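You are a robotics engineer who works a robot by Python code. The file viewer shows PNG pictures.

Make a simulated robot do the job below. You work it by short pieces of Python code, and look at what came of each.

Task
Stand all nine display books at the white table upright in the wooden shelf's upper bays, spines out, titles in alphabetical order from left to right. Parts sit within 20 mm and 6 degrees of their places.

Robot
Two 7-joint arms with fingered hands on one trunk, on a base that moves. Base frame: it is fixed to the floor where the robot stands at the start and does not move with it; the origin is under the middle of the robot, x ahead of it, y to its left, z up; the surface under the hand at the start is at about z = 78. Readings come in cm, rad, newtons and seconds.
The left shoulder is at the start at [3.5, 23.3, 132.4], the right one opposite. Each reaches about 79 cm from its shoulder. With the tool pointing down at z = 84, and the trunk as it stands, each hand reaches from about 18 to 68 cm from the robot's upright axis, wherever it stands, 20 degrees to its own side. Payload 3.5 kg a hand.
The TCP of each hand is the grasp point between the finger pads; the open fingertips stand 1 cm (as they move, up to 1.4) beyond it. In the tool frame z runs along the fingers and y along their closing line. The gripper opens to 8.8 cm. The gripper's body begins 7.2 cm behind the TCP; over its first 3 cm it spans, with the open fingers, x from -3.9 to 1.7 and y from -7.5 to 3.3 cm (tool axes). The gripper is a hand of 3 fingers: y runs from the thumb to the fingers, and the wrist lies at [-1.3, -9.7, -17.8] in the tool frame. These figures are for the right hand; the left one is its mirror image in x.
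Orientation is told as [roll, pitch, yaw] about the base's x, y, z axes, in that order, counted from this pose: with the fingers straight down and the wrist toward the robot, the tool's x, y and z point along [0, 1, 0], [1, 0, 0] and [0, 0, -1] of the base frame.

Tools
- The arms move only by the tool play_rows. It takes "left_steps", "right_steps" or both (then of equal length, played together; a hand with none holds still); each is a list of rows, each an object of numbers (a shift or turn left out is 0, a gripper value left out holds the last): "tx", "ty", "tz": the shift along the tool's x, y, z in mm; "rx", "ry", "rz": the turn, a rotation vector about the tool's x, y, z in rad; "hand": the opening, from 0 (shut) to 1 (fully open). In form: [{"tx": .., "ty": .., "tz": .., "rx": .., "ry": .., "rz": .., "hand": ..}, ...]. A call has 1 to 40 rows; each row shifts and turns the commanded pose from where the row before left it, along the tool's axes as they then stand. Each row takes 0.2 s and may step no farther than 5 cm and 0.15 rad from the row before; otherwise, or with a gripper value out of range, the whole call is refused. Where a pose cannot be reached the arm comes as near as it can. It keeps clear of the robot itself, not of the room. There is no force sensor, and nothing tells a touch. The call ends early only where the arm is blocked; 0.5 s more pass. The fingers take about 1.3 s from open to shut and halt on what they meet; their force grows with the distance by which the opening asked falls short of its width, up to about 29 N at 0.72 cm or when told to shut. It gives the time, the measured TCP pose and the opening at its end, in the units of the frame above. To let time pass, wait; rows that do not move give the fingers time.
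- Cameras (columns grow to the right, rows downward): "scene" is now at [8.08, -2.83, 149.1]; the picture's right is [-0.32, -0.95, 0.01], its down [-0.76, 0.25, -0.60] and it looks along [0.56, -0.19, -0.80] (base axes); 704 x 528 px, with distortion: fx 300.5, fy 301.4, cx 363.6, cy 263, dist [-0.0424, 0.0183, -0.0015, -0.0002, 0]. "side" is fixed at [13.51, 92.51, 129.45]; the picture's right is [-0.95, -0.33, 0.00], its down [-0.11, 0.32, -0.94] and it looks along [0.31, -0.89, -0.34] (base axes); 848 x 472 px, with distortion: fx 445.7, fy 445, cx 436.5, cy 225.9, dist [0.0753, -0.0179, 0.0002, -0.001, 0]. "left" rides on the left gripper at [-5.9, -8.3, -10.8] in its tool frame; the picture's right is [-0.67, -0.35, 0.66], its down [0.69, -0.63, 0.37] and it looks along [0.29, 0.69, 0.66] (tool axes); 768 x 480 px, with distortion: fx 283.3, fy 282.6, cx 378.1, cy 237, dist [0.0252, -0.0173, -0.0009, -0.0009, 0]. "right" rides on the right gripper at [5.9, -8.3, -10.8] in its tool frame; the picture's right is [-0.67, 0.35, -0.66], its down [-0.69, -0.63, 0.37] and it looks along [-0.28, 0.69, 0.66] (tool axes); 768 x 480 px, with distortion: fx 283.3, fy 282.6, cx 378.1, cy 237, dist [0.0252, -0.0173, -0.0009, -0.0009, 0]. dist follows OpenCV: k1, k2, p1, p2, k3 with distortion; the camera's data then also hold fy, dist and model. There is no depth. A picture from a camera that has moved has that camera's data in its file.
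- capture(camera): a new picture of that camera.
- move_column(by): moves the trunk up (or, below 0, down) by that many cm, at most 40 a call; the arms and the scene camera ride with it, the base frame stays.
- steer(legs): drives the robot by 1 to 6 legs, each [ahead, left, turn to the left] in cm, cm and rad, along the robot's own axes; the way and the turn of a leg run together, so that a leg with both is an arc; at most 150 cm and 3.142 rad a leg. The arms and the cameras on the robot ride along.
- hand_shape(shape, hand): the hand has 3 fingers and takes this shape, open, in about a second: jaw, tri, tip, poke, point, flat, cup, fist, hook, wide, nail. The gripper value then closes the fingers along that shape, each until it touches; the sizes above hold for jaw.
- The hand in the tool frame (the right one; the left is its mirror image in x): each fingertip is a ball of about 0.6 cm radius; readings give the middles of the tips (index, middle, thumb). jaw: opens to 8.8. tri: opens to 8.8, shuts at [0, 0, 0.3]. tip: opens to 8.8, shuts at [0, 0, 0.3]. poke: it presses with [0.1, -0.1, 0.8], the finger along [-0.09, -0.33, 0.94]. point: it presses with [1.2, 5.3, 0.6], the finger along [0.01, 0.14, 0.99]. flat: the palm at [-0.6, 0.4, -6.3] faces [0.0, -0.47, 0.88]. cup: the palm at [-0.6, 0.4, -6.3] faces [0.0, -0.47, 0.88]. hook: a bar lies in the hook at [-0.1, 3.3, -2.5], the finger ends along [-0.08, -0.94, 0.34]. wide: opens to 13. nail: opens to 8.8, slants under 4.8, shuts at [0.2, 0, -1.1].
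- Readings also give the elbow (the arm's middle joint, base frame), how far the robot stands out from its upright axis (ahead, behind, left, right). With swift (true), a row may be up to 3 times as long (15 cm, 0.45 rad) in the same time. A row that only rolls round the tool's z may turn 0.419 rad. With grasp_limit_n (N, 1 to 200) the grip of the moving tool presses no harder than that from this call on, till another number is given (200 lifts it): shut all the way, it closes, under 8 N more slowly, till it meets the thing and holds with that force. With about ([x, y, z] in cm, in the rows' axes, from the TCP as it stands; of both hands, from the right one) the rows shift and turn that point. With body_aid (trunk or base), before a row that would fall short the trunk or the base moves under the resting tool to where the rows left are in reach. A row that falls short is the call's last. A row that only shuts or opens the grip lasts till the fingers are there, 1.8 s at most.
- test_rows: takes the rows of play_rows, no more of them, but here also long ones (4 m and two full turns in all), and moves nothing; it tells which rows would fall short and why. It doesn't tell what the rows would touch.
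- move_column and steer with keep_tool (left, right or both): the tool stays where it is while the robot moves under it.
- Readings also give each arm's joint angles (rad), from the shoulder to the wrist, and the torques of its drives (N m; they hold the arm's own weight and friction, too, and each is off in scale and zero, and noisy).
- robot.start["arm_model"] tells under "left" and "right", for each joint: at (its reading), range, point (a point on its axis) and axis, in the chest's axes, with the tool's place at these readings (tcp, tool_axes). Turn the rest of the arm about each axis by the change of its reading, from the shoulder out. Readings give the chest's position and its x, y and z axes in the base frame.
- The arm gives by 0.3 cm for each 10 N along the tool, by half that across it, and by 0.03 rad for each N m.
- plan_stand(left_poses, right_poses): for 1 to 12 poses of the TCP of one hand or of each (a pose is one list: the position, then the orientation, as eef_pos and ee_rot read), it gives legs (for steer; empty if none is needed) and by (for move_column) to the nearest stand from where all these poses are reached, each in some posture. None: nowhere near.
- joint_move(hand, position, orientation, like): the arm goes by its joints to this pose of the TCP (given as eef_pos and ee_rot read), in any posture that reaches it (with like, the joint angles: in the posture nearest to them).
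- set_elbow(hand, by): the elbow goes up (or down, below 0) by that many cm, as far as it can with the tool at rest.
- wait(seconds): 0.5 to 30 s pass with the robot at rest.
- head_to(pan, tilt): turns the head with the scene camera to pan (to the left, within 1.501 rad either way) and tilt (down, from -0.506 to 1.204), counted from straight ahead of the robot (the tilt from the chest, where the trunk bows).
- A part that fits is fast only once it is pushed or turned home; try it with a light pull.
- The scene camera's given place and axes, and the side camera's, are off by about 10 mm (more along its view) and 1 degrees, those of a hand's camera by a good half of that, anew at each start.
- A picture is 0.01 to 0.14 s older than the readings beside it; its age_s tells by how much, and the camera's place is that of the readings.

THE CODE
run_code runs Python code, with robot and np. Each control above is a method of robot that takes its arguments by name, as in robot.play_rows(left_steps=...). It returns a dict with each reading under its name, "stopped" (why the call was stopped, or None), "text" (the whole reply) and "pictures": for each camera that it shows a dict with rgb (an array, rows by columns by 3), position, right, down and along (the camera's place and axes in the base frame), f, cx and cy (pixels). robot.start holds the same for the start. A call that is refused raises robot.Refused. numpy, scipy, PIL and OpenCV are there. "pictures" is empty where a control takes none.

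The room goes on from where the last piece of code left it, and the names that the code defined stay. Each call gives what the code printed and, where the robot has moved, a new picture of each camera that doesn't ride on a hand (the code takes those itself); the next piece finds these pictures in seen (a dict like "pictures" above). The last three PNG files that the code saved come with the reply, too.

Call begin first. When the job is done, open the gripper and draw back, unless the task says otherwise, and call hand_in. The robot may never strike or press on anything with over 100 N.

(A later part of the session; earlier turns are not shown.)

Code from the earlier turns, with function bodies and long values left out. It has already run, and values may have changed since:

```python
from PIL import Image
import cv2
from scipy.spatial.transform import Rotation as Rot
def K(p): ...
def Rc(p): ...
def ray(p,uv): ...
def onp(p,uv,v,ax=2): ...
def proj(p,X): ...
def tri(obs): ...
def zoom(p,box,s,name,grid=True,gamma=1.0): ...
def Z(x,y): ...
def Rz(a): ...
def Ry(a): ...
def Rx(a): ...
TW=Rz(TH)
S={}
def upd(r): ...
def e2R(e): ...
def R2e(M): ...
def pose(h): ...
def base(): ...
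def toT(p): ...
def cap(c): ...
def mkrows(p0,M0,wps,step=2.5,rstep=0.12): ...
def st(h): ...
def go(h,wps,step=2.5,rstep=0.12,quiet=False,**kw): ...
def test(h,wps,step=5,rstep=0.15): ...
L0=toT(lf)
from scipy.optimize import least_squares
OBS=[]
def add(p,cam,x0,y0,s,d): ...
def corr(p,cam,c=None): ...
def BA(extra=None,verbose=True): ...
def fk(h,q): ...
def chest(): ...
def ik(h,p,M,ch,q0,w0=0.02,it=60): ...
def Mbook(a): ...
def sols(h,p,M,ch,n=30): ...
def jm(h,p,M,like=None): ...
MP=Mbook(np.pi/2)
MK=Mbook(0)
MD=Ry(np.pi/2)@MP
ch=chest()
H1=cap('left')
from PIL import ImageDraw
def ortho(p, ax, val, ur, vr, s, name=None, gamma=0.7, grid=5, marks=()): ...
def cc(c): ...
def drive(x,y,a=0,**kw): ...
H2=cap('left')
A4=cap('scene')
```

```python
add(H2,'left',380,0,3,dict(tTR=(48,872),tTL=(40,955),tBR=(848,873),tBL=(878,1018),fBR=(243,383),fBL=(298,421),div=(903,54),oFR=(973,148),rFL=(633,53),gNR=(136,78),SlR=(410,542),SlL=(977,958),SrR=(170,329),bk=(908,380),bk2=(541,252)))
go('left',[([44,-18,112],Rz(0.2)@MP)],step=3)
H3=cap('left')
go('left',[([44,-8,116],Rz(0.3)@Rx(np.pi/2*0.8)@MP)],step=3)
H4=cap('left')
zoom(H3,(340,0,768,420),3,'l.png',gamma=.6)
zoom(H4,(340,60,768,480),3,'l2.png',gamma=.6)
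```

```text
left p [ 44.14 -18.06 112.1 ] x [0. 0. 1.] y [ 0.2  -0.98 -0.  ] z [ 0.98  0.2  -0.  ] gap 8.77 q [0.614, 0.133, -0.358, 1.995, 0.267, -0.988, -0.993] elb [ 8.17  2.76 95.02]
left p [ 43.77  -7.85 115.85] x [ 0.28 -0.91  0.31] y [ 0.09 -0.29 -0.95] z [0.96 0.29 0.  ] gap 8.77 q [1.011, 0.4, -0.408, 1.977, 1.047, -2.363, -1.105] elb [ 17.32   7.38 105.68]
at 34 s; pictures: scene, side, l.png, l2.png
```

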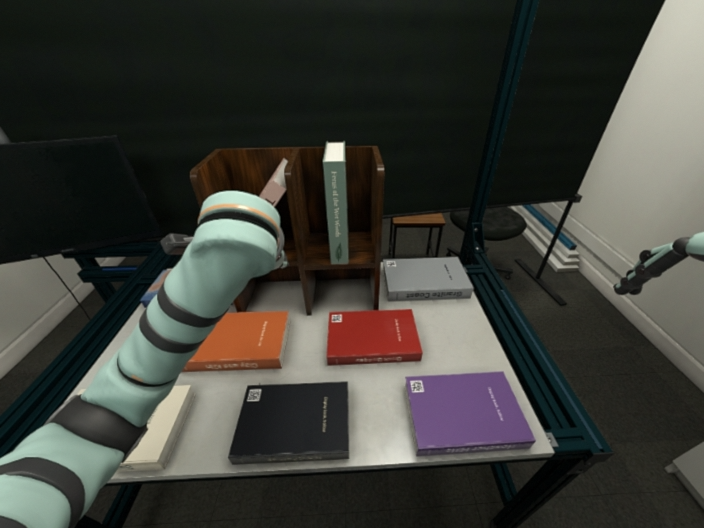

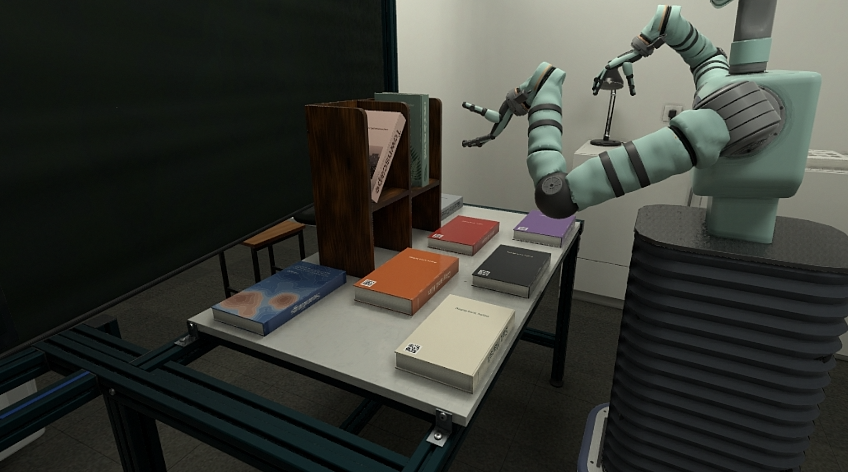

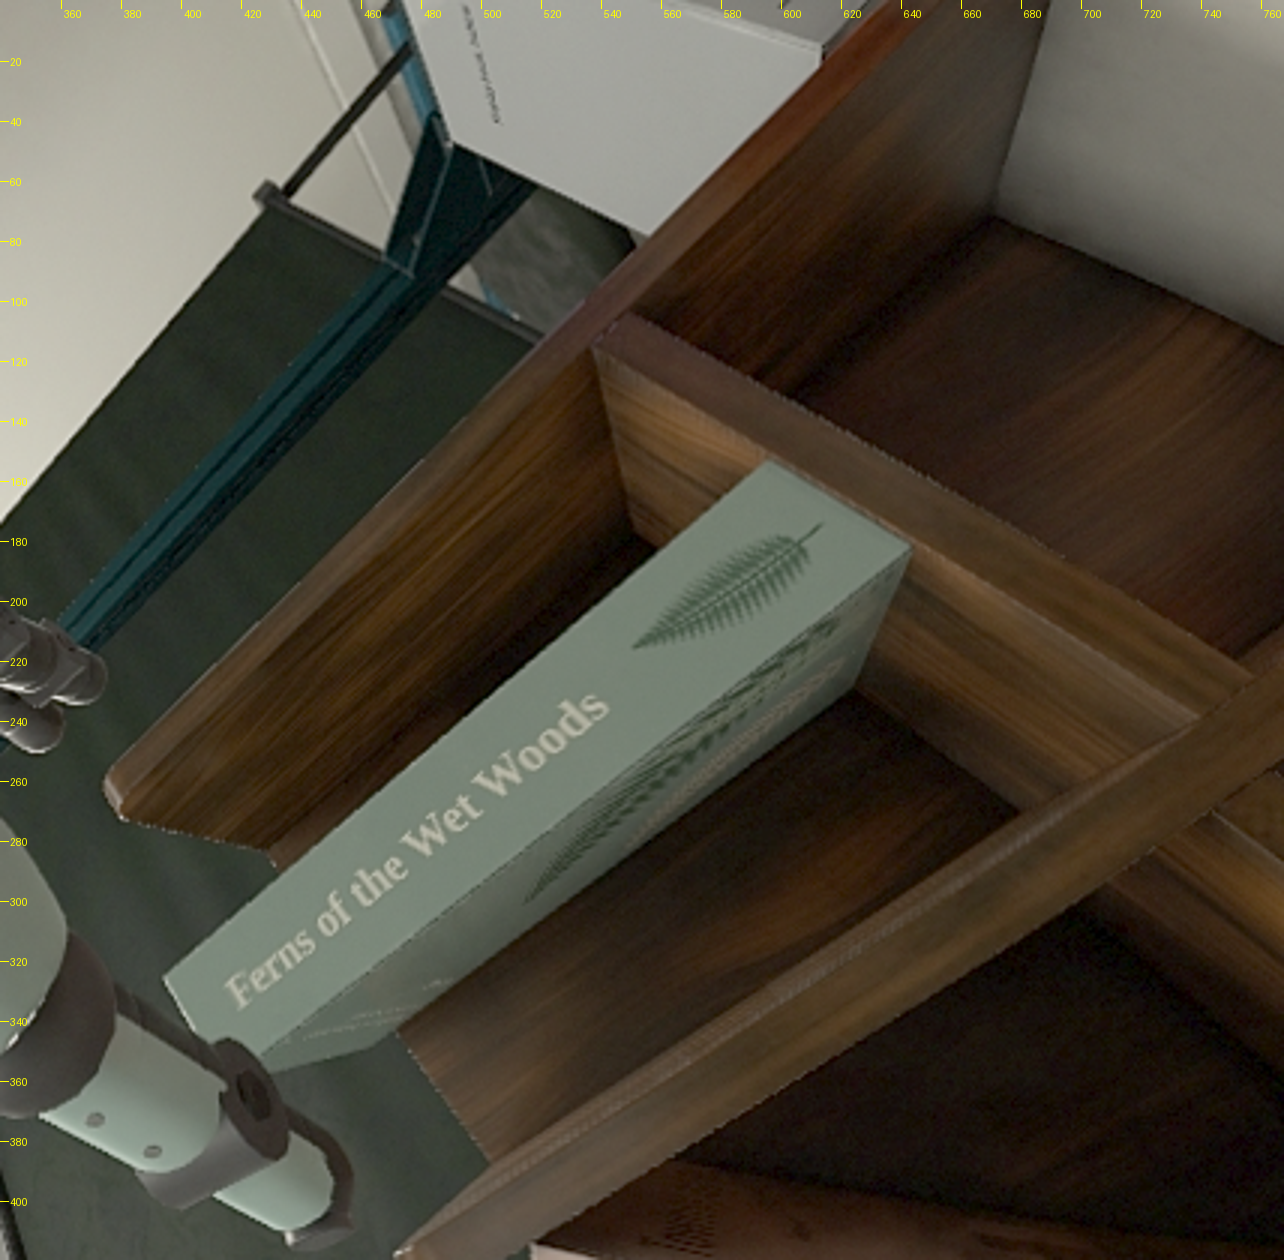

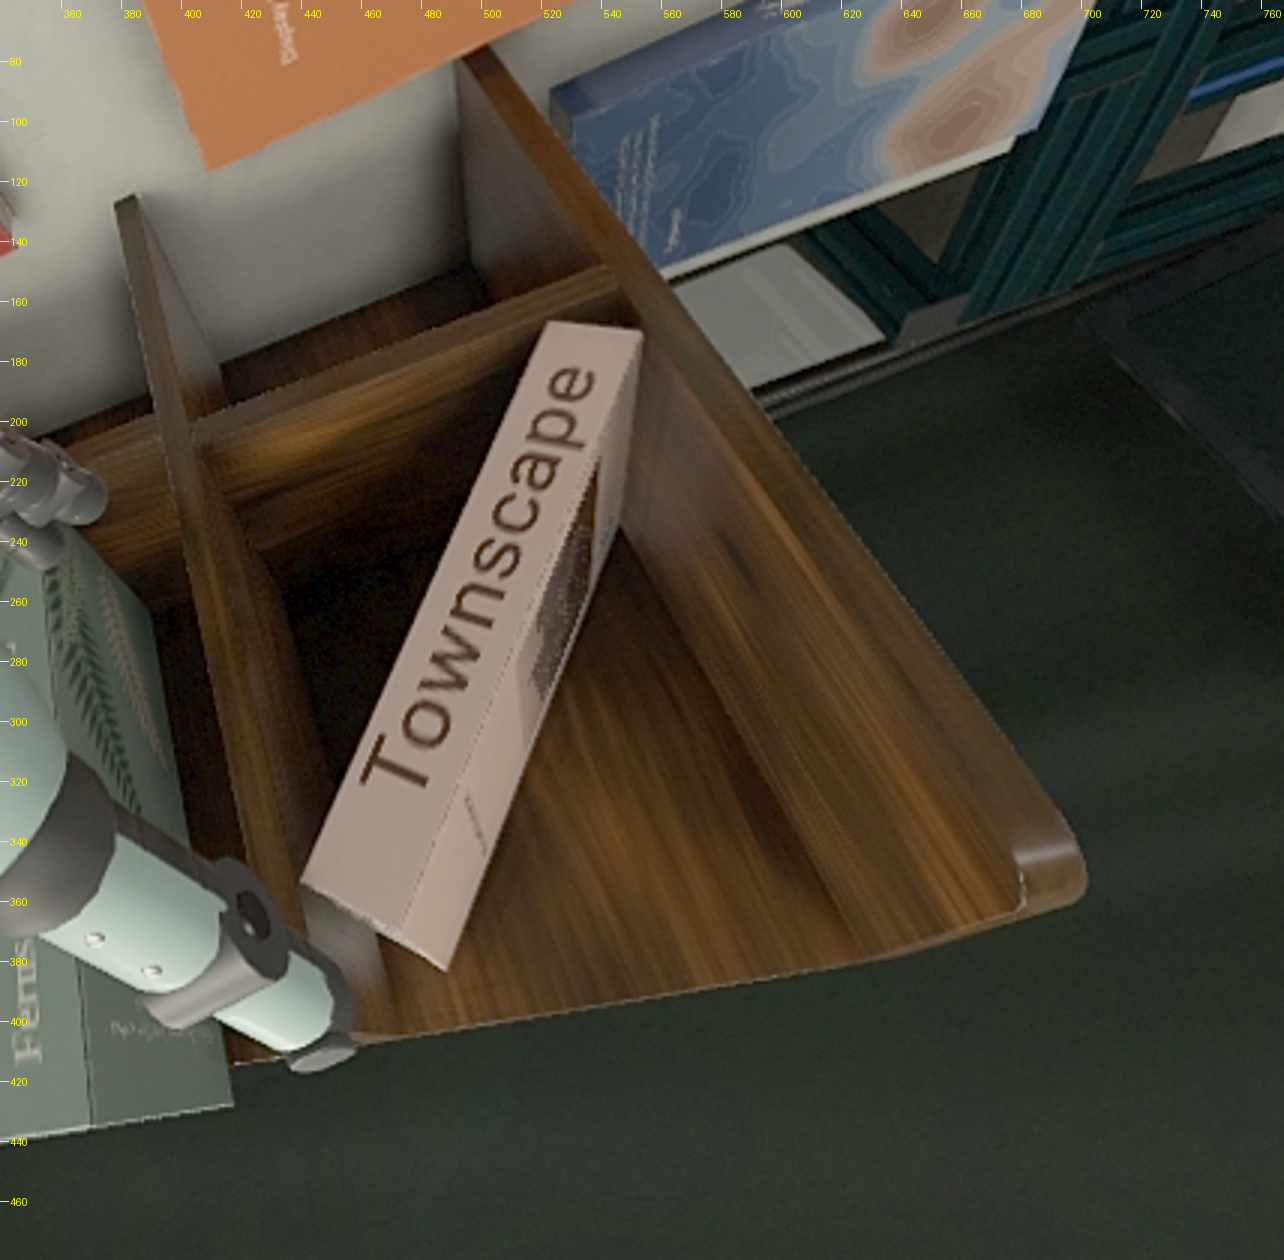

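```python
add(H3,'left',340,0,3,dict(fBR=(770,459),fBL=(912,548),fTR=(163,978),SrR=(594,346),SrL=(1203,716),bk2=(993,214),gFR=(453,143),gNL=(822,48),fBB=(855,688)))
add(H4,'left',340,60,3,dict(tBR=(548,322),tBL=(642,331),tTR=(301,880),tTL=(399,935),tTB=(447,970),oFR=(210,172),div=(125,199),SlL=(622,285),SlR=(197,447),fTB=(233,1105),bNR=(569,113),bk=(222,366)))
def addo(p,cam,val,u0,v1,s,d):
    q=corr(p,cam)
    for n,(a,b) in d.items(): OBS.append((p,cam,n,proj(q,[val,u0-a/s,v1-b/s])[0]))
addo(A4,'scene',60.5,15,125,24,dict(fTL=(795,83),fTR=(903,83),fBL=(797,697),fBR=(903,697),tTR=(602,215),tTL=(547,171),tBL=(182,609),tBR=(240,661),SlL=(176,665),SrL=(636,692),SrR=(1060,698),tTB=(614,62)))
OBS[:]=[o for o in OBS if not (o[0] is L0 and o[2]=='tTL')]
X=BA()
for n in X:
    e=[round(float(np.linalg.norm(proj(corr(o[0],o[1]),X[n])[0]-o[3])),1) for o in OBS if o[2]==n]
    print(n,X[n],e)
go('left',[([44,0,108],MP)],step=3)
```

```text
rms 0.5306495482515148
scene [-0.58  0.68 -0.14] [0.06 0.15 0.42]
side [-0.33  0.07 -0.23] [-0.13  0.39  0.02]
left [-0.2  -0.01  0.31] [-0.41 -0.17  0.19]
right [-0.61 -0.34 -0.22] [ 0.3   0.17 -0.33]
SlL [60.75  8.32 97.31] [0.4, 0.9, 0.2]
SlR [60.77 -9.53 97.25] [0.1, 0.1]
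SrL [ 61.97 -11.09  95.18] [0.2, 1.7]
SrR [ 60.37 -28.7   95.79] [0.4, 0.5, 1.1]
TBL [85.58 41.44 78.09] [0.1, 0.1]
TFL [22.03 41.64 77.74] [0.4, 0.3, 0.3]
TFR [ 21.39 -61.14  77.07] [0.2, 0.1]
bFL [80.69 39.03 81.11] [0.3, 0.4, 0.5]
bNL [66.43 38.98 81.07] [0.2, 0.0, 0.2]
bNR [65.84 13.04 81.08] [1.0, 1.0, 1.0]
bbNL [66.53 39.22 78.15] [0.3, 0.4]
bk [76.14 -9.59 78.23] [0.4, 0.8]
bk2 [ 75.61 -28.66  78.34] [0.4, 0.3]
cFL [37.83 36.64 81.5 ] [0.5, 0.6, 4.1, 0.6]
cFR [37.59 13.07 81.45] [0.4, 0.1, 0.3, 0.5]
cNL [23.04 36.43 81.51] [0.4, 0.2, 0.4]
cNR [22.82 13.22 81.36] [0.4, 0.1, 0.3]
div [ 60.65 -10.23  78.07] [0.2, 0.4, 0.2, 0.6, 1.1, 0.4, 0.2]
fBL [ 60.78 -17.81  95.94] [0.2, 0.6, 0.6, 1.0, 0.8, 0.7, 0.7, 0.7]
fBR [ 60.75 -22.11  95.85] [0.2, 0.1, 1.4, 0.3, 0.1, 0.9, 0.4, 0.3]
fTB [ 75.79 -17.95 121.72] [0.4, 0.6, 0.2, 0.6, 0.1]
fTL [ 60.49 -17.77 121.67] [0.6, 0.5, 1.0, 1.6, 0.6]
fTR [ 60.63 -22.11 121.56] [0.9, 0.1, 0.2, 2.6, 1.2, 0.3]
gFR [ 80.76 -59.04  82.15] [0.8, 0.6, 0.5]
gNL [ 64.26 -33.06  82.61] [1.8, 0.9, 0.4]
gNR [ 64.8  -59.02  82.04] [0.9, 0.3, 0.6, 0.5]
kFL [37.35  0.76 80.96] [0.6, 0.3, 0.1, 0.5, 0.2]
kFR [ 37.16 -20.97  80.92] [0.6, 0.1, 0.3, 0.6]
kNL [23.15  0.83 81.07] [0.5, 0.4]
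kNR [ 22.92 -20.74  81.01] [0.5, 0.3, 0.5, 0.2]
kbNL [22.92  0.91 78.17] [0.1, 0.0]
oFL [58.94 19.63 81.96] [0.5, 0.1, 1.0, 0.8, 0.4, 0.3]
oFR [58.75 -5.19 81.95] [0.1, 0.5, 0.1, 0.4, 0.4, 2.1, 0.3, 0.7]
oNL [43.76 19.58 81.82] [0.6, 0.3, 0.1, 1.1, 0.6]
oNR [43.23 -5.04 81.96] [1.0, 0.7, 0.9, 0.5, 2.0]
obNL [43.69 19.82 78.11] [0.2, 0.2]
pFL [ 37.22 -33.81  81.39] [0.8, 0.3, 0.0, 0.8]
pFR [ 37.06 -56.18  81.29] [0.7, 0.8, 0.5, 0.4]
pNL [ 22.56 -33.48  81.24] [1.3, 0.1, 0.4, 2.2]
pNR [ 22.26 -55.86  81.35] [0.1, 0.1]
pbNL [ 22.44 -33.82  78.23] [0.2, 0.1]
rFL [ 58.34 -16.41  81.2 ] [0.1, 0.3, 1.1, 0.6, 0.1, 0.3, 0.6]
rFR [ 58.06 -39.2   81.24] [0.2, 0.2, 0.2, 0.5, 0.2]
rNL [ 43.5  -15.98  81.74] [0.5, 1.1, 0.2, 0.3, 2.5]
rNR [ 43.53 -38.85  81.33] [0.3, 0.6, 0.4, 0.3]
rbNL [ 43.87 -16.3   78.11] [0.5, 0.4]
sBL [ 76.93   9.47 120.17] [0.3, 0.5, 0.1]
tBL [61.22  8.21 99.45] [0.2, 0.7, 1.8, 1.4, 0.7, 0.3, 0.3, 0.3]
tBR [61.07  5.64 97.43] [0.5, 0.7, 0.6, 1.8, 0.7, 0.5, 0.9, 0.6]
tTB [ 75.32  -7.07 118.08] [0.5, 0.1, 0.2, 0.2]
tTL [ 60.91  -6.99 118.09] [1.2, 0.4, 0.2, 0.6, 0.6, 1.5]
tTR [ 60.82  -9.46 116.  ] [0.8, 0.5, 0.5, 1.6, 0.7, 1.0, 0.7, 0.4]
left p [ 44.    -0.05 108.04] x [0. 0. 1.] y [ 0.01 -1.    0.  ] z [ 1.    0.01 -0.  ] gap 8.77 q [0.372, 0.428, 0.087, 1.953, 1.372, -0.881, -1.831] elb [ 1.86 13.4  94.22]
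at 37 s; pictures: scene, side
```

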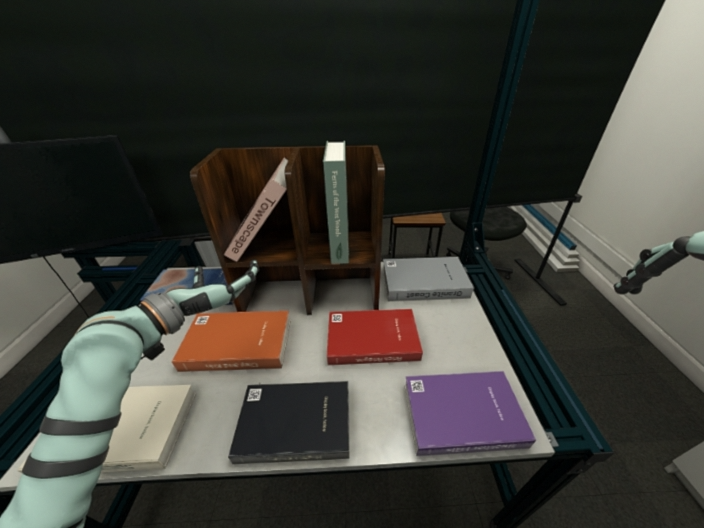

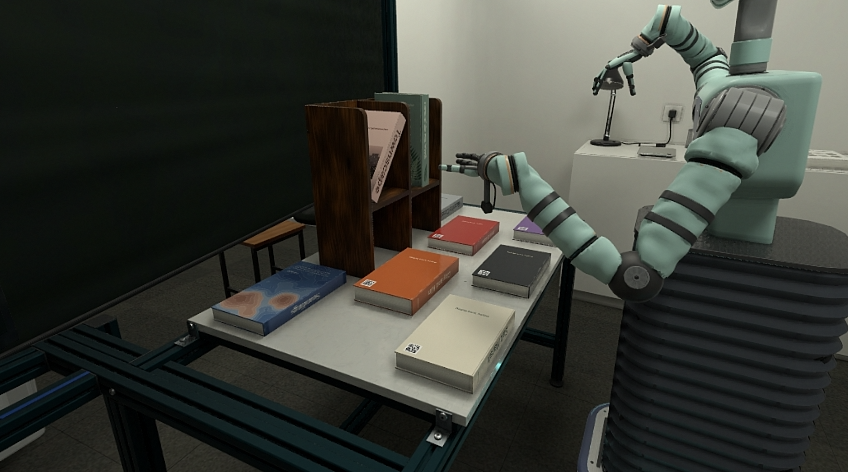

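```python
TH0=-0.006
def MB(a,yaw=0,pitch=0): return Rz(TH0+yaw)@Ry(pitch)@Mbook(a)
MP=MB(np.pi/2); MK=MB(0)
drive(-7,-22)
Mt=MB(np.radians(50.8))
go('left',[([56,-0.6,107.75],Mt,0.8)],step=2)
test('left',[([64.3,-0.65,107.75],Mt),([64.3,-0.65,109.5],MB(np.radians(60))),([45,-0.65,111],MP)])
print(S['left_fingertips'])
H=cc('left'); Image.fromarray(H['rgb']).save('l.png')
ortho(H,0,61,(15,-15),(93,123),24,'o.png')
```

```text
base [ -6.48 -22.48  -0.  ]
left p [ 55.84  -0.44 107.98] x [-0.01 -0.63  0.78] y [-0.01 -0.78 -0.63] z [ 1.   -0.01  0.  ] gap 6.79 q [0.623, 0.609, -0.12, 1.836, 1.157, -1.183, -1.848] elb [ 15.76  16.62 100.1 ]
8 every row is in reach
left fingertips at the last pose, as now bent (base frame): [[44.4, -10.6, 110.3], [44.4, -10.6, 111.7], [45.3, -2.4, 110.8]]
[[-0.53, 4.08, 0.29], [0.98, 4.11, 0.29], [0.03, -4.14, 0.17]]
at 40 s; pictures: scene, side, l.png, o.png
```

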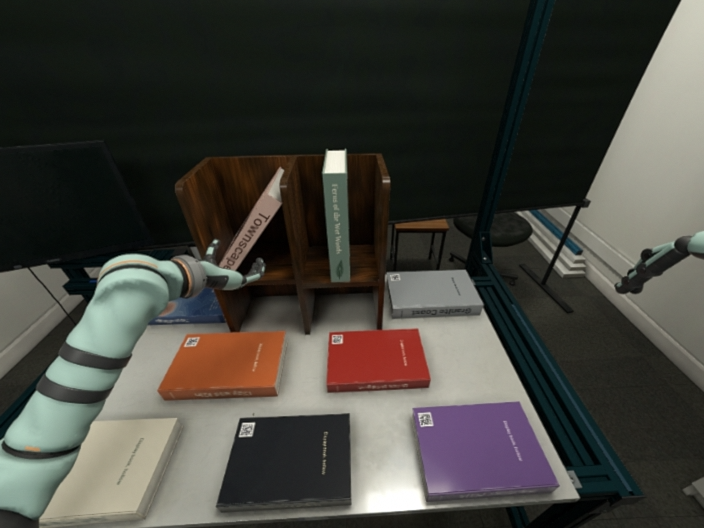

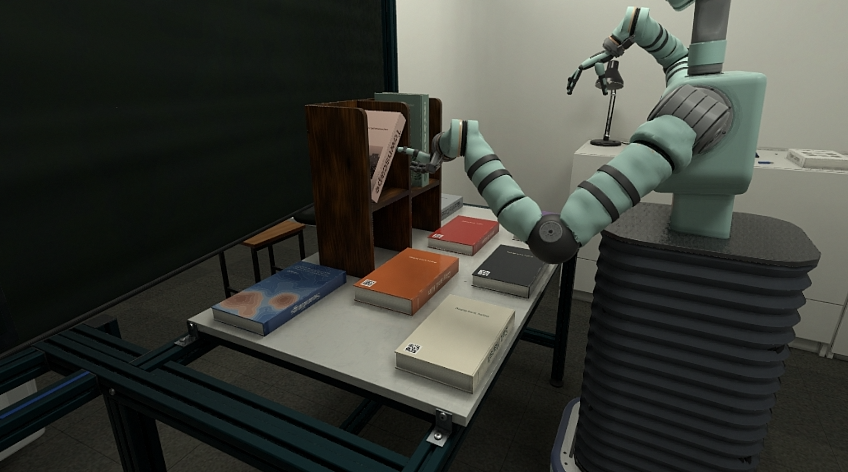

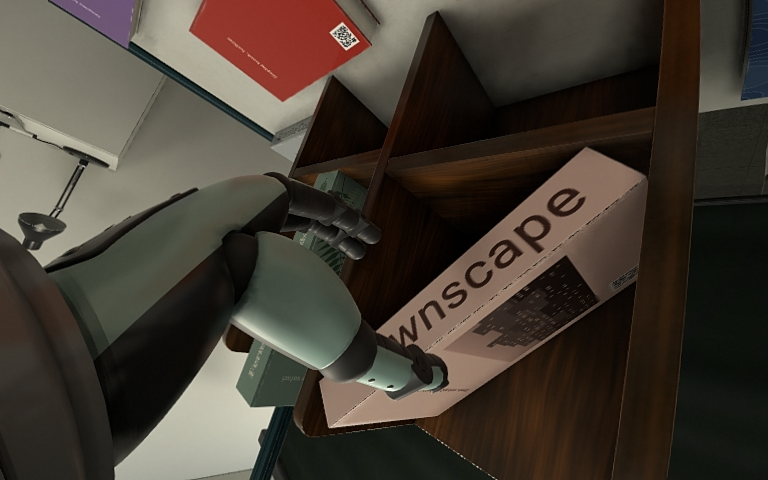

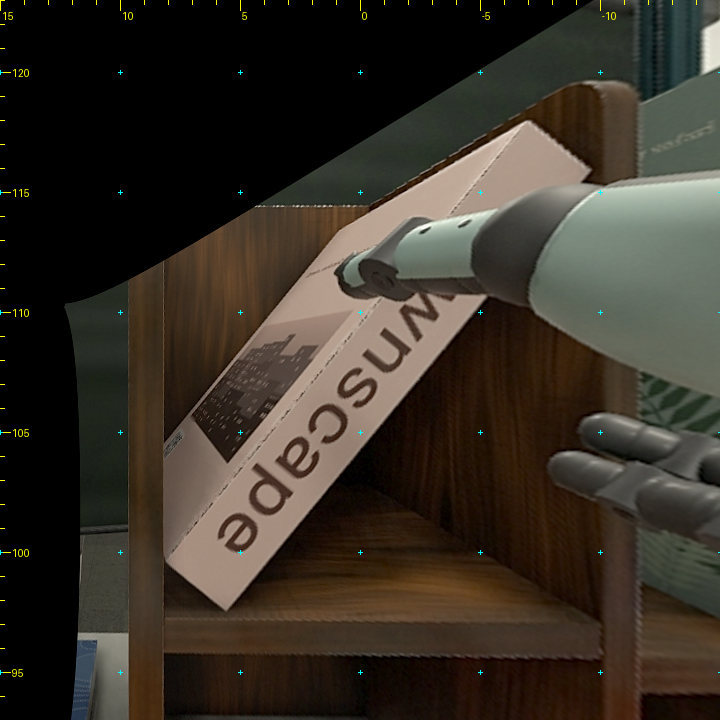

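```python
def goto(h,p,M,hand=None,step=2.0,tol=0.15,rtol=0.008,n=2,**kw):
    ok=go(h,[(p,M,hand)],step=step,quiet=True,**kw)
    for i in range(n):
        if not ok: break
        pp,MM=pose(h)
        e=np.linalg.norm(pp-p); re=np.linalg.norm(Rot.from_matrix(MM.T@M).as_rotvec())
        if e<tol and re<rtol: break
        if e>1.5: print('big error',e); ok=False; break
        ok=go(h,[(p,M)],quiet=True)
    pp,MM=pose(h)
    print(h,'at',pp,'err',pp-np.array(p),'rot err deg',np.degrees(Rot.from_matrix(MM@M.T).as_rotvec()),'gap',S[h+'_finger_gap'],'q',S[h+'_joint angles'],'elbz',S[h+'_elbow'][2])
    return ok
def grip(h,v,**kw):
    r=upd(robot.play_rows(**{h+'_steps':[dict(hand=v)]},**kw))
    print('gap',S[h+'_finger_gap'],S[h+'_fingertips'],r['stopped'],pose(h)[0])
    return r
goto('left',[64.4,-0.65,107.75],Mt,step=1.5)
r=grip('left',0); print(r['text'])
H=cc('left'); Image.fromarray(H['rgb']).save('l.png')
```

```text
left at [ 64.51  -0.65 107.71] err [ 0.11 -0.   -0.04] rot err deg [ 0.33 -0.1  -0.03] gap 6.8 q [0.845, 0.527, -0.15, 1.415, 1.178, -1.065, -2.091] elbz 103.4
gap 2.67 [[-0.39, 2.0, 0.32], [1.01, 2.04, 0.29], [-0.04, -1.93, 0.28]] None [ 64.53  -0.65 107.67]
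clock: 45.4
left_eef_pos: [63.93, -8.82, 107.67]
left_ee_rot: [1.573, 0.69, -1.703]
left_finger_gap: 2.67
left_shape: jaw
left_fingertips: [[-0.39, 2.0, 0.32], [1.01, 2.04, 0.29], [-0.04, -1.93, 0.28]]
left_joint angles: [0.845, 0.527, -0.15, 1.417, 1.176, -1.065, -2.091]
left_joint torques: [13.59, 4.59, 3.43, 5.82, 0.06, 0.56, 0.1]
left_elbow: [22.46, 10.27, 103.4]
right_eef_pos: [16.32, -52.57, 121.78]
right_ee_rot: [0.001, 0.002, -0.128]
right_finger_gap: 8.76
right_shape: jaw
right_fingertips: [[0.5, 4.88, 0.26], [-0.88, 5.0, 0.3], [-0.02, -4.96, 0.15]]
right_joint angles: [0.106, 1.826, 0.846, 2.429, 2.449, -1.892, 1.658]
right_joint torques: [3.49, 6.51, 4.24, -3.79, -0.21, 0.11, -0.02]
right_elbow: [-9.54, -73.99, 129.48]
left joints allow a turn about the tool's z of: [4.363, -2.443]
trunk travel left (down, up): [-27.4, 18.0]
robot x, y, heading: [-9.32, -21.47, -0.129]
stands out: [72.2, 25.4, 42.1, 59.4]
chest position: [-9.32, -21.04, 119.84]
chest axes: [[0.9878, -0.1276, -0.0895], [0.1282, 0.9917, 0.0004], [0.0887, -0.0119, 0.996]]
head pan, tilt: [-0.052, 0.548]
at 45 s; pictures: scene, side, l.png
```

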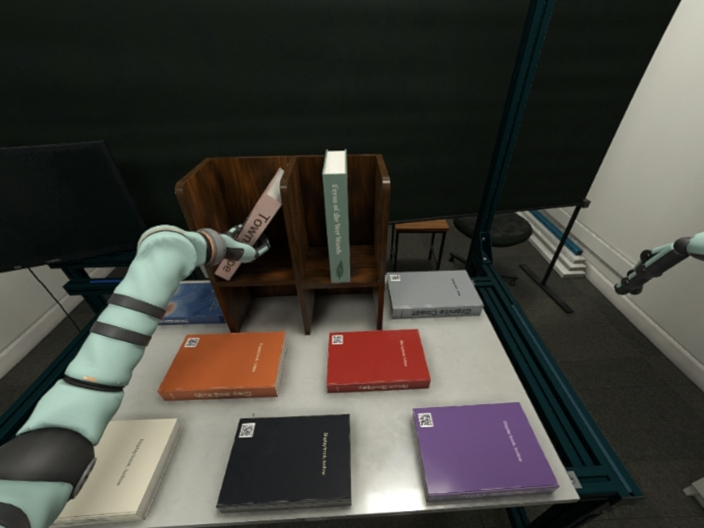

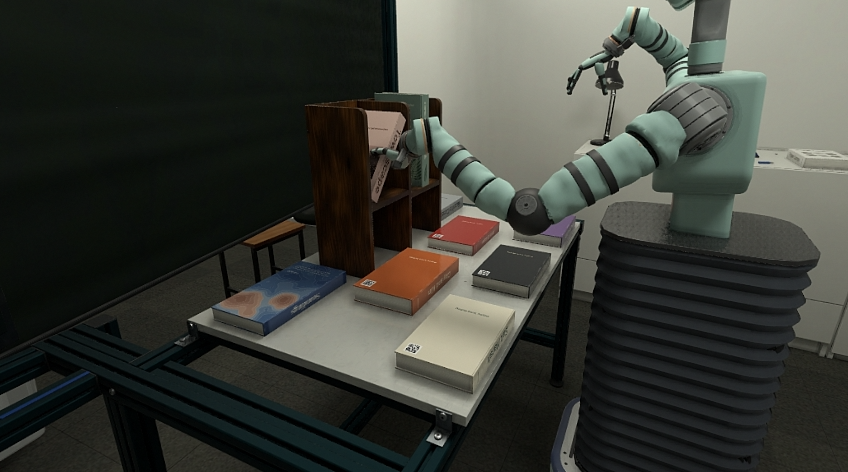

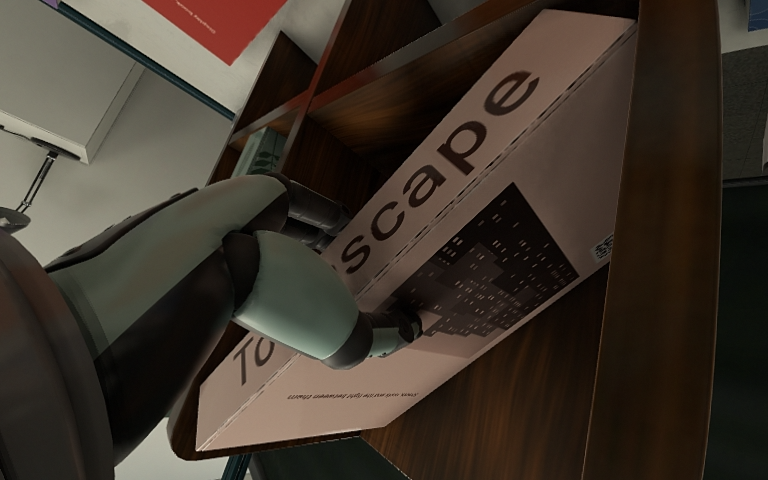

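```python
Hg=H
go('left',[([64.3,-0.65,109.2],MB(np.radians(57))),([64,-0.65,111],MB(np.radians(70))),([63.5,-0.65,111.5],MP)],step=0.8,rstep=0.05)
H=cc('left'); Image.fromarray(H['rgb']).save('l.png')
print(S['left_fingertips'],S['left_joint torques'])
```

```text
left p [ 63.48  -0.65 111.58] x [ 0. -0.  1.] y [-0.01 -1.   -0.  ] z [ 1.   -0.01 -0.  ] gap 2.53 q [0.77, 0.422, 0.058, 1.431, 1.491, -0.86, -2.039] elb [ 19.67  11.35 100.92]
[[-0.37, 2.14, 0.27], [1.05, 2.05, 0.4], [0.03, -1.88, 0.22]] [13.93, 4.6, 2.59, 6.63, 0.38, 0.73, -0.08]
at 50 s; pictures: scene, side, l.png
```

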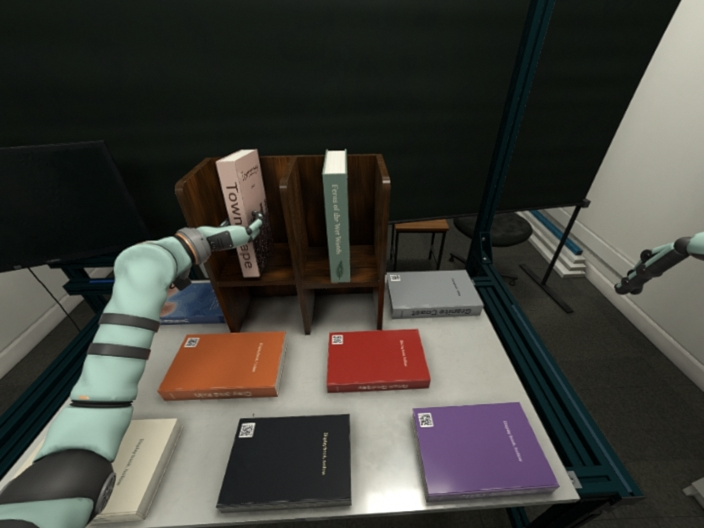

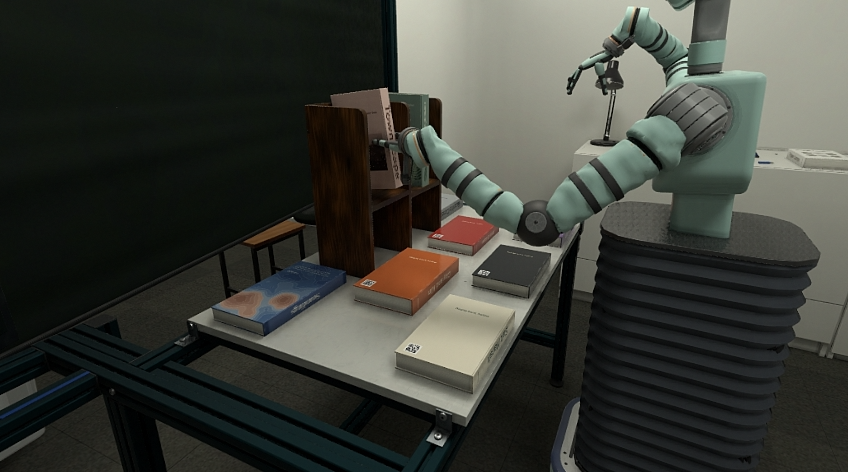

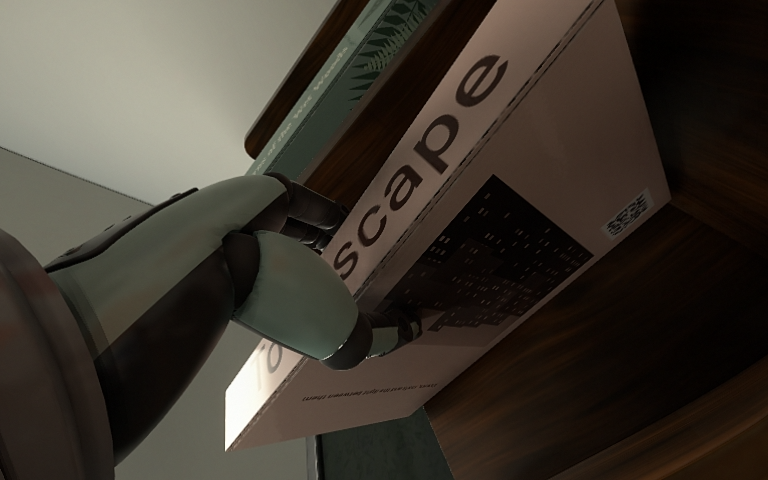

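```python
SDn=cc('side')
a=ortho(H,1,0.95,(82,54),(93,128),20)
b=ortho(SDn,1,0.95,(82,54),(93,128),20)
Image.fromarray(np.hstack([np.array(a),np.array(b)])).save('o.png')
for uv in[(613,0),(671,201),(408,417),(225,452)]: print(onp(H,uv,0.95,1))
r=upd(robot.wait(seconds=3)); H5=cc('left'); Image.fromarray(H5['rgb']).save('l.png')
print(S['left_fingertips'],S['left_joint torques'])
```

```text
[ 58.95   0.95 100.1 ]
[72.68  0.95 98.43]
[ 76.83   0.95 122.4 ]
[ 62.13   0.95 124.87]
[[-0.37, 2.14, 0.27], [1.05, 2.05, 0.4], [0.03, -1.88, 0.22]] [14.2, 4.16, 2.67, 6.66, 0.4, 0.71, -0.08]
at 53 s; pictures: scene, side, o.png, l.png
```

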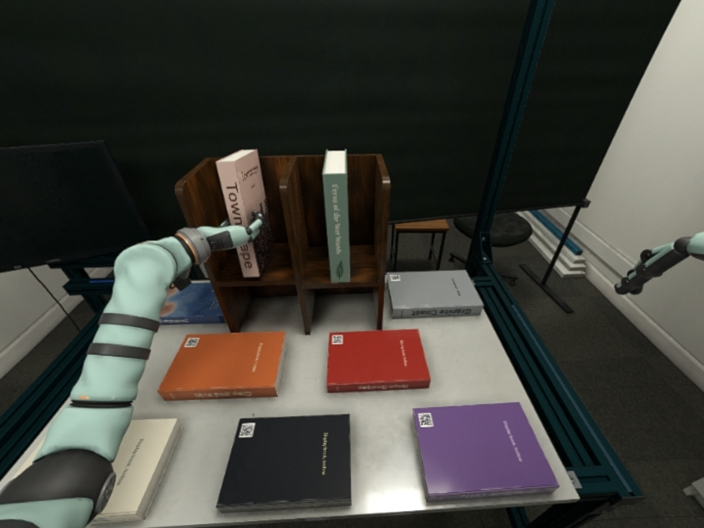

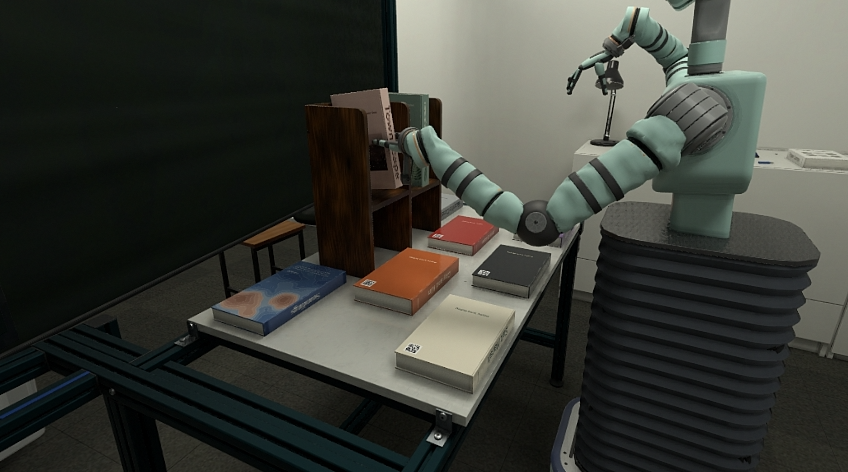

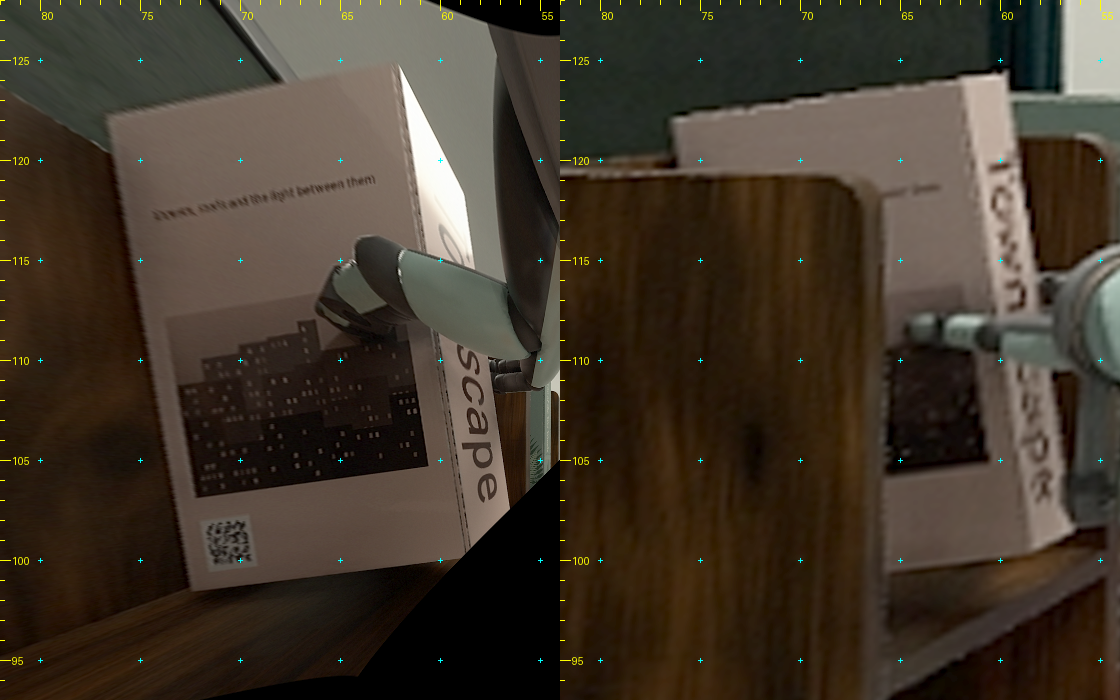

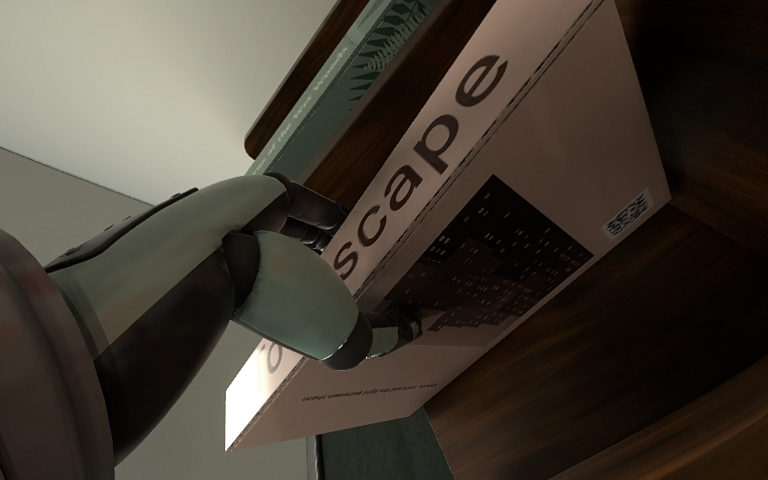

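```python
go('left',[([61.5,-0.65,112.2],MP)],step=0.5)
r=upd(robot.wait(seconds=1))
H=cc('left'); Image.fromarray(H['rgb']).save('l.png')
print(S['left_fingertips'],S['left_joint torques'])
ortho(H,1,0.95,(82,54),(93,128),20,'o.png')
```

```text
left p [ 61.4   -0.61 112.14] x [ 0. -0.  1.] y [-0.01 -1.   -0.  ] z [ 1.   -0.01 -0.  ] gap 2.44 q [0.716, 0.443, 0.051, 1.546, 1.447, -0.873, -1.939] elb [18.37 12.11 99.63]
[[-0.54, 2.0, 0.3], [0.86, 1.99, 0.38], [-0.06, -2.02, 0.23]] [13.51, 4.1, 2.85, 6.32, 0.35, 0.78, -0.04]
at 55 s; pictures: scene, side, l.png, o.png
```

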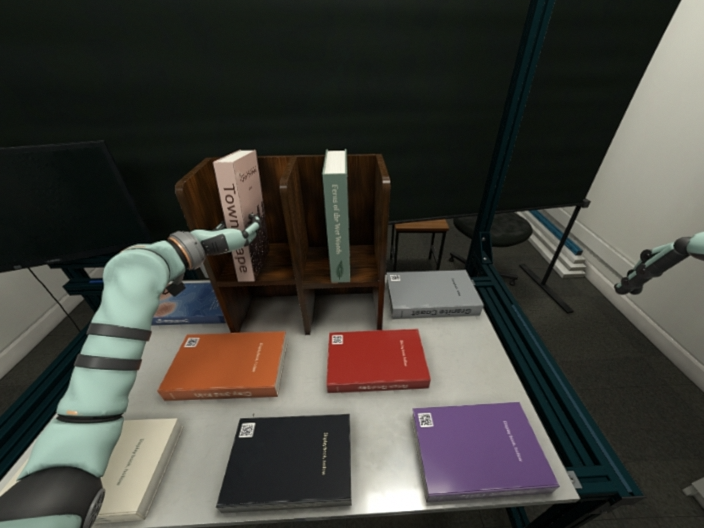

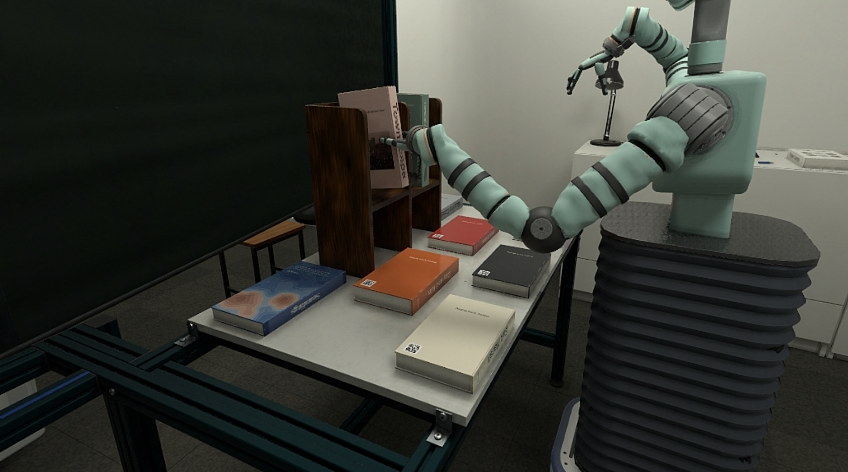

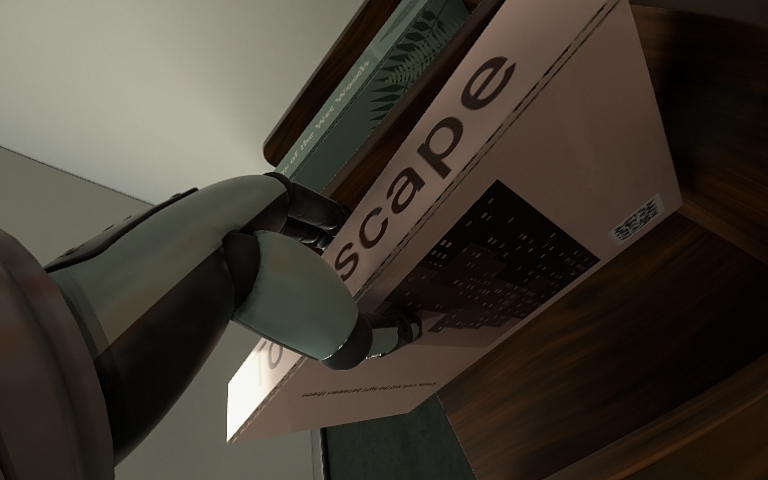

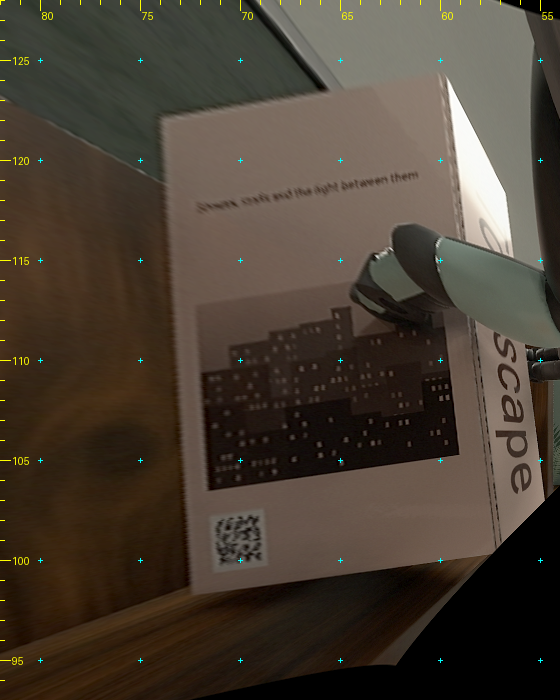

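```python
from scipy.ndimage import map_coordinates, gaussian_filter
import itertools
# book frame: x up the spine, y thickness (to the right when standing), z depth. dims (H,T,D)
DIM=dict(town=[24.0,3.2,14.6],fern=[25.75,4.3,15.2],salt=[23.4,3.4,14.75],night=[21.65,2.95,14.2],heath=[22.4,3.25,14.7],clay=[24.75,3.85,15.3],brick=[22.8,3.3,14.7],sound=[26.0,3.0,14.3],gran=[26.0,4.05,15.5])
BK={}
def bx(lo,hi): lo=np.array(lo,float);hi=np.array(hi,float); return ((lo+hi)/2,np.eye(3),hi-lo)
SHELF=[bx([60.7,8.3,78],[77,9.7,120.1]),bx([60.6,-10.92,78],[77,-9.53,120.1]),bx([60.5,-30.1,78],[77,-28.7,120.1]),bx([75.9,-30.1,78],[77,9.7,120.1]),bx([60.7,-9.5,95.9],[76,8.3,97.3]),bx([60.55,-28.7,94.45],[76,-10.9,95.85])]
def hidden(o,Pts,boxes,caps):
    hid=np.zeros(len(Pts),bool); D=Pts-o
    for c,M,dm in boxes:
        oo=M.T@(o-c); dd=D@M; hf=np.array(dm)/2
        with np.errstate(all='ignore'):
            t1=(-hf-oo)/dd;t2=(hf-oo)/dd
        tn=np.minimum(t1,t2).max(1);tf=np.maximum(t1,t2).min(1)
        hid|=(tn<tf)&(tn<1-0.5/np.linalg.norm(D,axis=1))&(tf>0)
    for a,b,rad in caps:
        for s in np.linspace(0,1,max(2,int(np.linalg.norm(b-a)/rad*2))):
            c=a+(b-a)*s; t=np.clip(((c-o)@D.T)/(D*D).sum(1),0,1)
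            hid|=np.linalg.norm(o+D*t[:,None]-c,axis=1)<rad
    return hid
def armcaps(h):
    p,M=pose(h); c,C=chest(); pts=fk(h,S[h+'_joint angles'])[2]@C.T+c; sx=1 if h=='right' else -1
    T=lambda v:p+M@np.array([sx*v[0],v[1],v[2]]); ft=[p+M@np.array(f) for f in S[h+'_fingertips']]
    return [(pts[1],pts[3],6.5),(pts[3],pts[5],5.5),(pts[5],T([-1.3,-5,-11.5]),4.8),(T([-1,-5,-11]),T([-.5,1.5,-7.5]),2.7),(T([0,2.5,-7]),ft[0],1.4),(T([-1,2.5,-7]),ft[1],1.4),(T([0,-4,-8]),ft[2],1.6),(T([0,-7,-13]),T([6.5,-8.6,-11.5]),2.2)]
HM=np.zeros((480,768),np.uint8)
cv2.fillPoly(HM,[np.array([(0,220),(50,258),(190,180),(275,165),(340,190),(385,225),(380,255),(350,270),(372,305),(430,305),(430,340),(375,375),(320,372),(232,330),(185,400),(120,480),(0,480)])],1)
HM2=HM.copy(); cv2.fillPoly(HM2,[np.array([(350,300),(440,330),(470,400),(440,425),(330,385)])],1)
def edges(dm,sp=0.6):
    hf=np.array(dm)/2;E=[]
    for a in range(3):
        b,c=[i for i in range(3) if i!=a]
        for sb in(-1,1):
            for sc_ in(-1,1):
                n=max(3,int(dm[a]/sp)); Pn=np.zeros((n,3)); Pn[:,a]=np.linspace(-hf[a]+.4,hf[a]-.4,n);Pn[:,b]=sb*hf[b];Pn[:,c]=sc_*hf[c]
                E.append((a,b,sb,c,sc_,Pn))
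    return E
def snap(cams=('left','scene','side')):
    caps=armcaps('left')+armcaps('right'); out=[]
    for c in cams:
        p=cc(c); p['cam']=c; p['caps']=caps if c in('scene','side') else []
        p['mask']=None
        if c in('left','right'):
            m=HM if S[c+'_finger_gap']<4.2 else HM2
            p['mask']=m if c=='left' else m[:,::-1]
        p['g']=gaussian_filter(np.sqrt(p['rgb']/255.),(0.7,0.7,0)); out.append(p)
    return out
def vispts(p,c,M,dm,boxes):
    o=M.T@(p['position']-c); hf=np.array(dm)/2; Pl=[];Dl=[]
    for a,b,sb,c_,sc_,Pn in edges(dm):
        if sb*o[b]>hf[b] or sc_*o[c_]>hf[c_]:
            Pl.append(Pn); Dl.append(np.tile(np.eye(3)[a],(len(Pn),1)))
    Pl=np.vstack(Pl);Dl=np.vstack(Dl);W=Pl@M.T+c
    Y=(W-p['position'])@Rc(p); k=(Y[:,2]>1)&(np.hypot(Y[:,0],Y[:,1])<1.75*Y[:,2])
    k&=~hidden(p['position'],W,boxes,p['caps'])
    uv=proj(p,W); Hh,Ww=p['rgb'].shape[:2]; k&=(uv[:,0]>4)&(uv[:,0]<Ww-5)&(uv[:,1]>4)&(uv[:,1]<Hh-5)
    if p['mask'] is not None:
        k&=p['mask'][np.clip(uv[:,1],0,Hh-1).astype(int),np.clip(uv[:,0],0,Ww-1).astype(int)]==0
    return Pl[k],Dl[k]
def fit(name,views,c,M,free=False,rads=(1.2,0.8,0.5,0.35,0.25),prior=(2,0.15),show=True,fn='fit.png'):
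    dm0=np.array(DIM[name],float); dm=dm0.copy(); c=np.array(c,float); c0=c.copy();M0=M.copy()
    boxes=SHELF+[(v[0],v[1],DIM[k]) for k,v in BK.items() if k!=name]
    for rad in rads:
        data=[]
        for p in views:
            Pl,Dl=vispts(p,c,M,dm,boxes)
            if len(Pl)<3: continue
            W=Pl@M.T+c; uv=proj(p,W); t=proj(p,W+0.1*Dl@M.T)-uv; t/=np.linalg.norm(t,axis=1)[:,None]; n=np.c_[-t[:,1],t[:,0]]
            dist=np.linalg.norm(W-p['position'],axis=1); rp=np.maximum(1.5,rad*p['f']/dist)
            ss=np.arange(-np.ceil(rp.max())-1,np.ceil(rp.max())+1.01,0.25)
            prof=0
            for off in(-1.5,0,1.5):
                Q=uv[:,None,:]+ss[None,:,None]*n[:,None,:]+off*t[:,None,:]
                prof=prof+np.stack([map_coordinates(p['g'][...,i],[Q[...,1],Q[...,0]],order=1,mode='nearest') for i in range(3)],-1)/3
            g=np.linalg.norm(prof[:,4:]-prof[:,:-4],axis=2); s2=ss[2:-2]
            g2=g*np.exp(-0.5*(s2[None]/rp[:,None]/1.2)**2)*(abs(s2[None])<=rp[:,None])
            j=g2.argmax(1); gm=g[np.arange(len(j)),j]; k=gm>0.018
            data.append((p,(Pl/dm)[k],(uv+n*s2[j][:,None])[k],n[k],(np.minimum(1,gm/0.06)/(0.5+0.08*p['f']/dist))[k]))
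        def res(x):
            MM=Rot.from_rotvec(x[3:6]).as_matrix()@M; d=dm+(x[6:9] if free else 0); out=[]
            for p,U,q,n,w in data:
                if len(U): out.append(((proj(p,(U*d)@MM.T+c+x[:3])-q)*n).sum(1)*w)
            out+= [(c+x[:3]-c0)/prior[0],Rot.from_matrix(MM@M0.T).as_rotvec()/prior[1]]
            if free: out.append((d-dm0)/0.15)
            return np.concatenate(out)
        s=least_squares(res,np.zeros(9 if free else 6),loss='cauchy',f_scale=max(0.8,rad*2.5))
        c=c+s.x[:3];M=Rot.from_rotvec(s.x[3:6]).as_matrix()@M
        if free: dm=dm+s.x[6:9]
    if show:
        ims=[]
        for p in views:
            Pl,_=vispts(p,c,M,dm,boxes); cor=np.array(list(itertools.product((-.5,.5),repeat=3)))*dm@M.T+c
            uv=proj(p,cor);Hh,Ww=p['rgb'].shape[:2]
            b=[int(max(0,uv[:,0].min()-25)),int(max(0,uv[:,1].min()-25)),int(min(Ww,uv[:,0].max()+25)),int(min(Hh,uv[:,1].max()+25))]
            if b[2]-b[0]<10 or b[3]-b[1]<10: continue
            sc_=min(560/(b[3]-b[1]),700/(b[2]-b[0]))
            im=Image.fromarray((255*(p['rgb']/255.)**.65).astype(np.uint8)).crop(b); im=im.resize((int(im.width*sc_),int(im.height*sc_)),Image.BICUBIC); d=ImageDraw.Draw(im)
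            if len(Pl):
                for u,v in proj(p,Pl@M.T+c):
                    x=(u-b[0]+.5)*sc_;y=(v-b[1]+.5)*sc_; d.ellipse([x-1.2,y-1.2,x+1.2,y+1.2],fill=(0,255,255))
            a=np.zeros((560,im.width,3),np.uint8);a[:im.height]=np.array(im);ims.append(a)
        Image.fromarray(np.hstack(ims)).save(fn)
    print(name,'c',c,'dims',dm,'n',[len(d[1]) for d in data],'medres',round(float(np.median(abs(s.fun))),2))
    return c,M,dm
def desc(name,c,M):
    dm=np.array(DIM[name]); e=np.degrees(Rot.from_matrix(M@MP.T).as_rotvec())
    cor=np.array(list(itertools.product((-.5,.5),repeat=3)))*dm@M.T+c
    print(f' {name}: lean(top right+) {e[0]:.1f} pitch(top in+) {e[1]:.1f} yaw {e[2]:.1f}; min',cor.min(0),'max',cor.max(0))
for k,(cx,cy) in dict(salt=(30.3,24.8),night=(30.15,-10.0),heath=(29.75,-44.8),clay=(51.15,7.25),brick=(50.85,-27.6),sound=(73.3,26.0),gran=(72.6,-46.0)).items():
    BK[k]=(np.array([cx,cy,78.05+DIM[k][1]/2]),MK)
BK['fern']=(np.array([68.2,-19.95,108.75]),MP)
V=snap()
p,M=pose('left')
Mi=Ry(np.radians(7))@Rx(np.radians(2))@M
c,Mb,dm=fit('town',V,p+Mi@np.array([0,0,3.9]),Mi,free=True); desc('town',c,Mb)
```

```text
town c [ 65.45  -0.62 111.6 ] dims [24.01  3.44 14.83] n [138, 183, 106] medres 0.29
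 town: lean(top right+) 1.4 pitch(top in+) 8.1 yaw 0.0; min [56.53 -2.54 98.66] max [ 74.37   1.29 124.54]
at 55 s; pictures: fit.png
```

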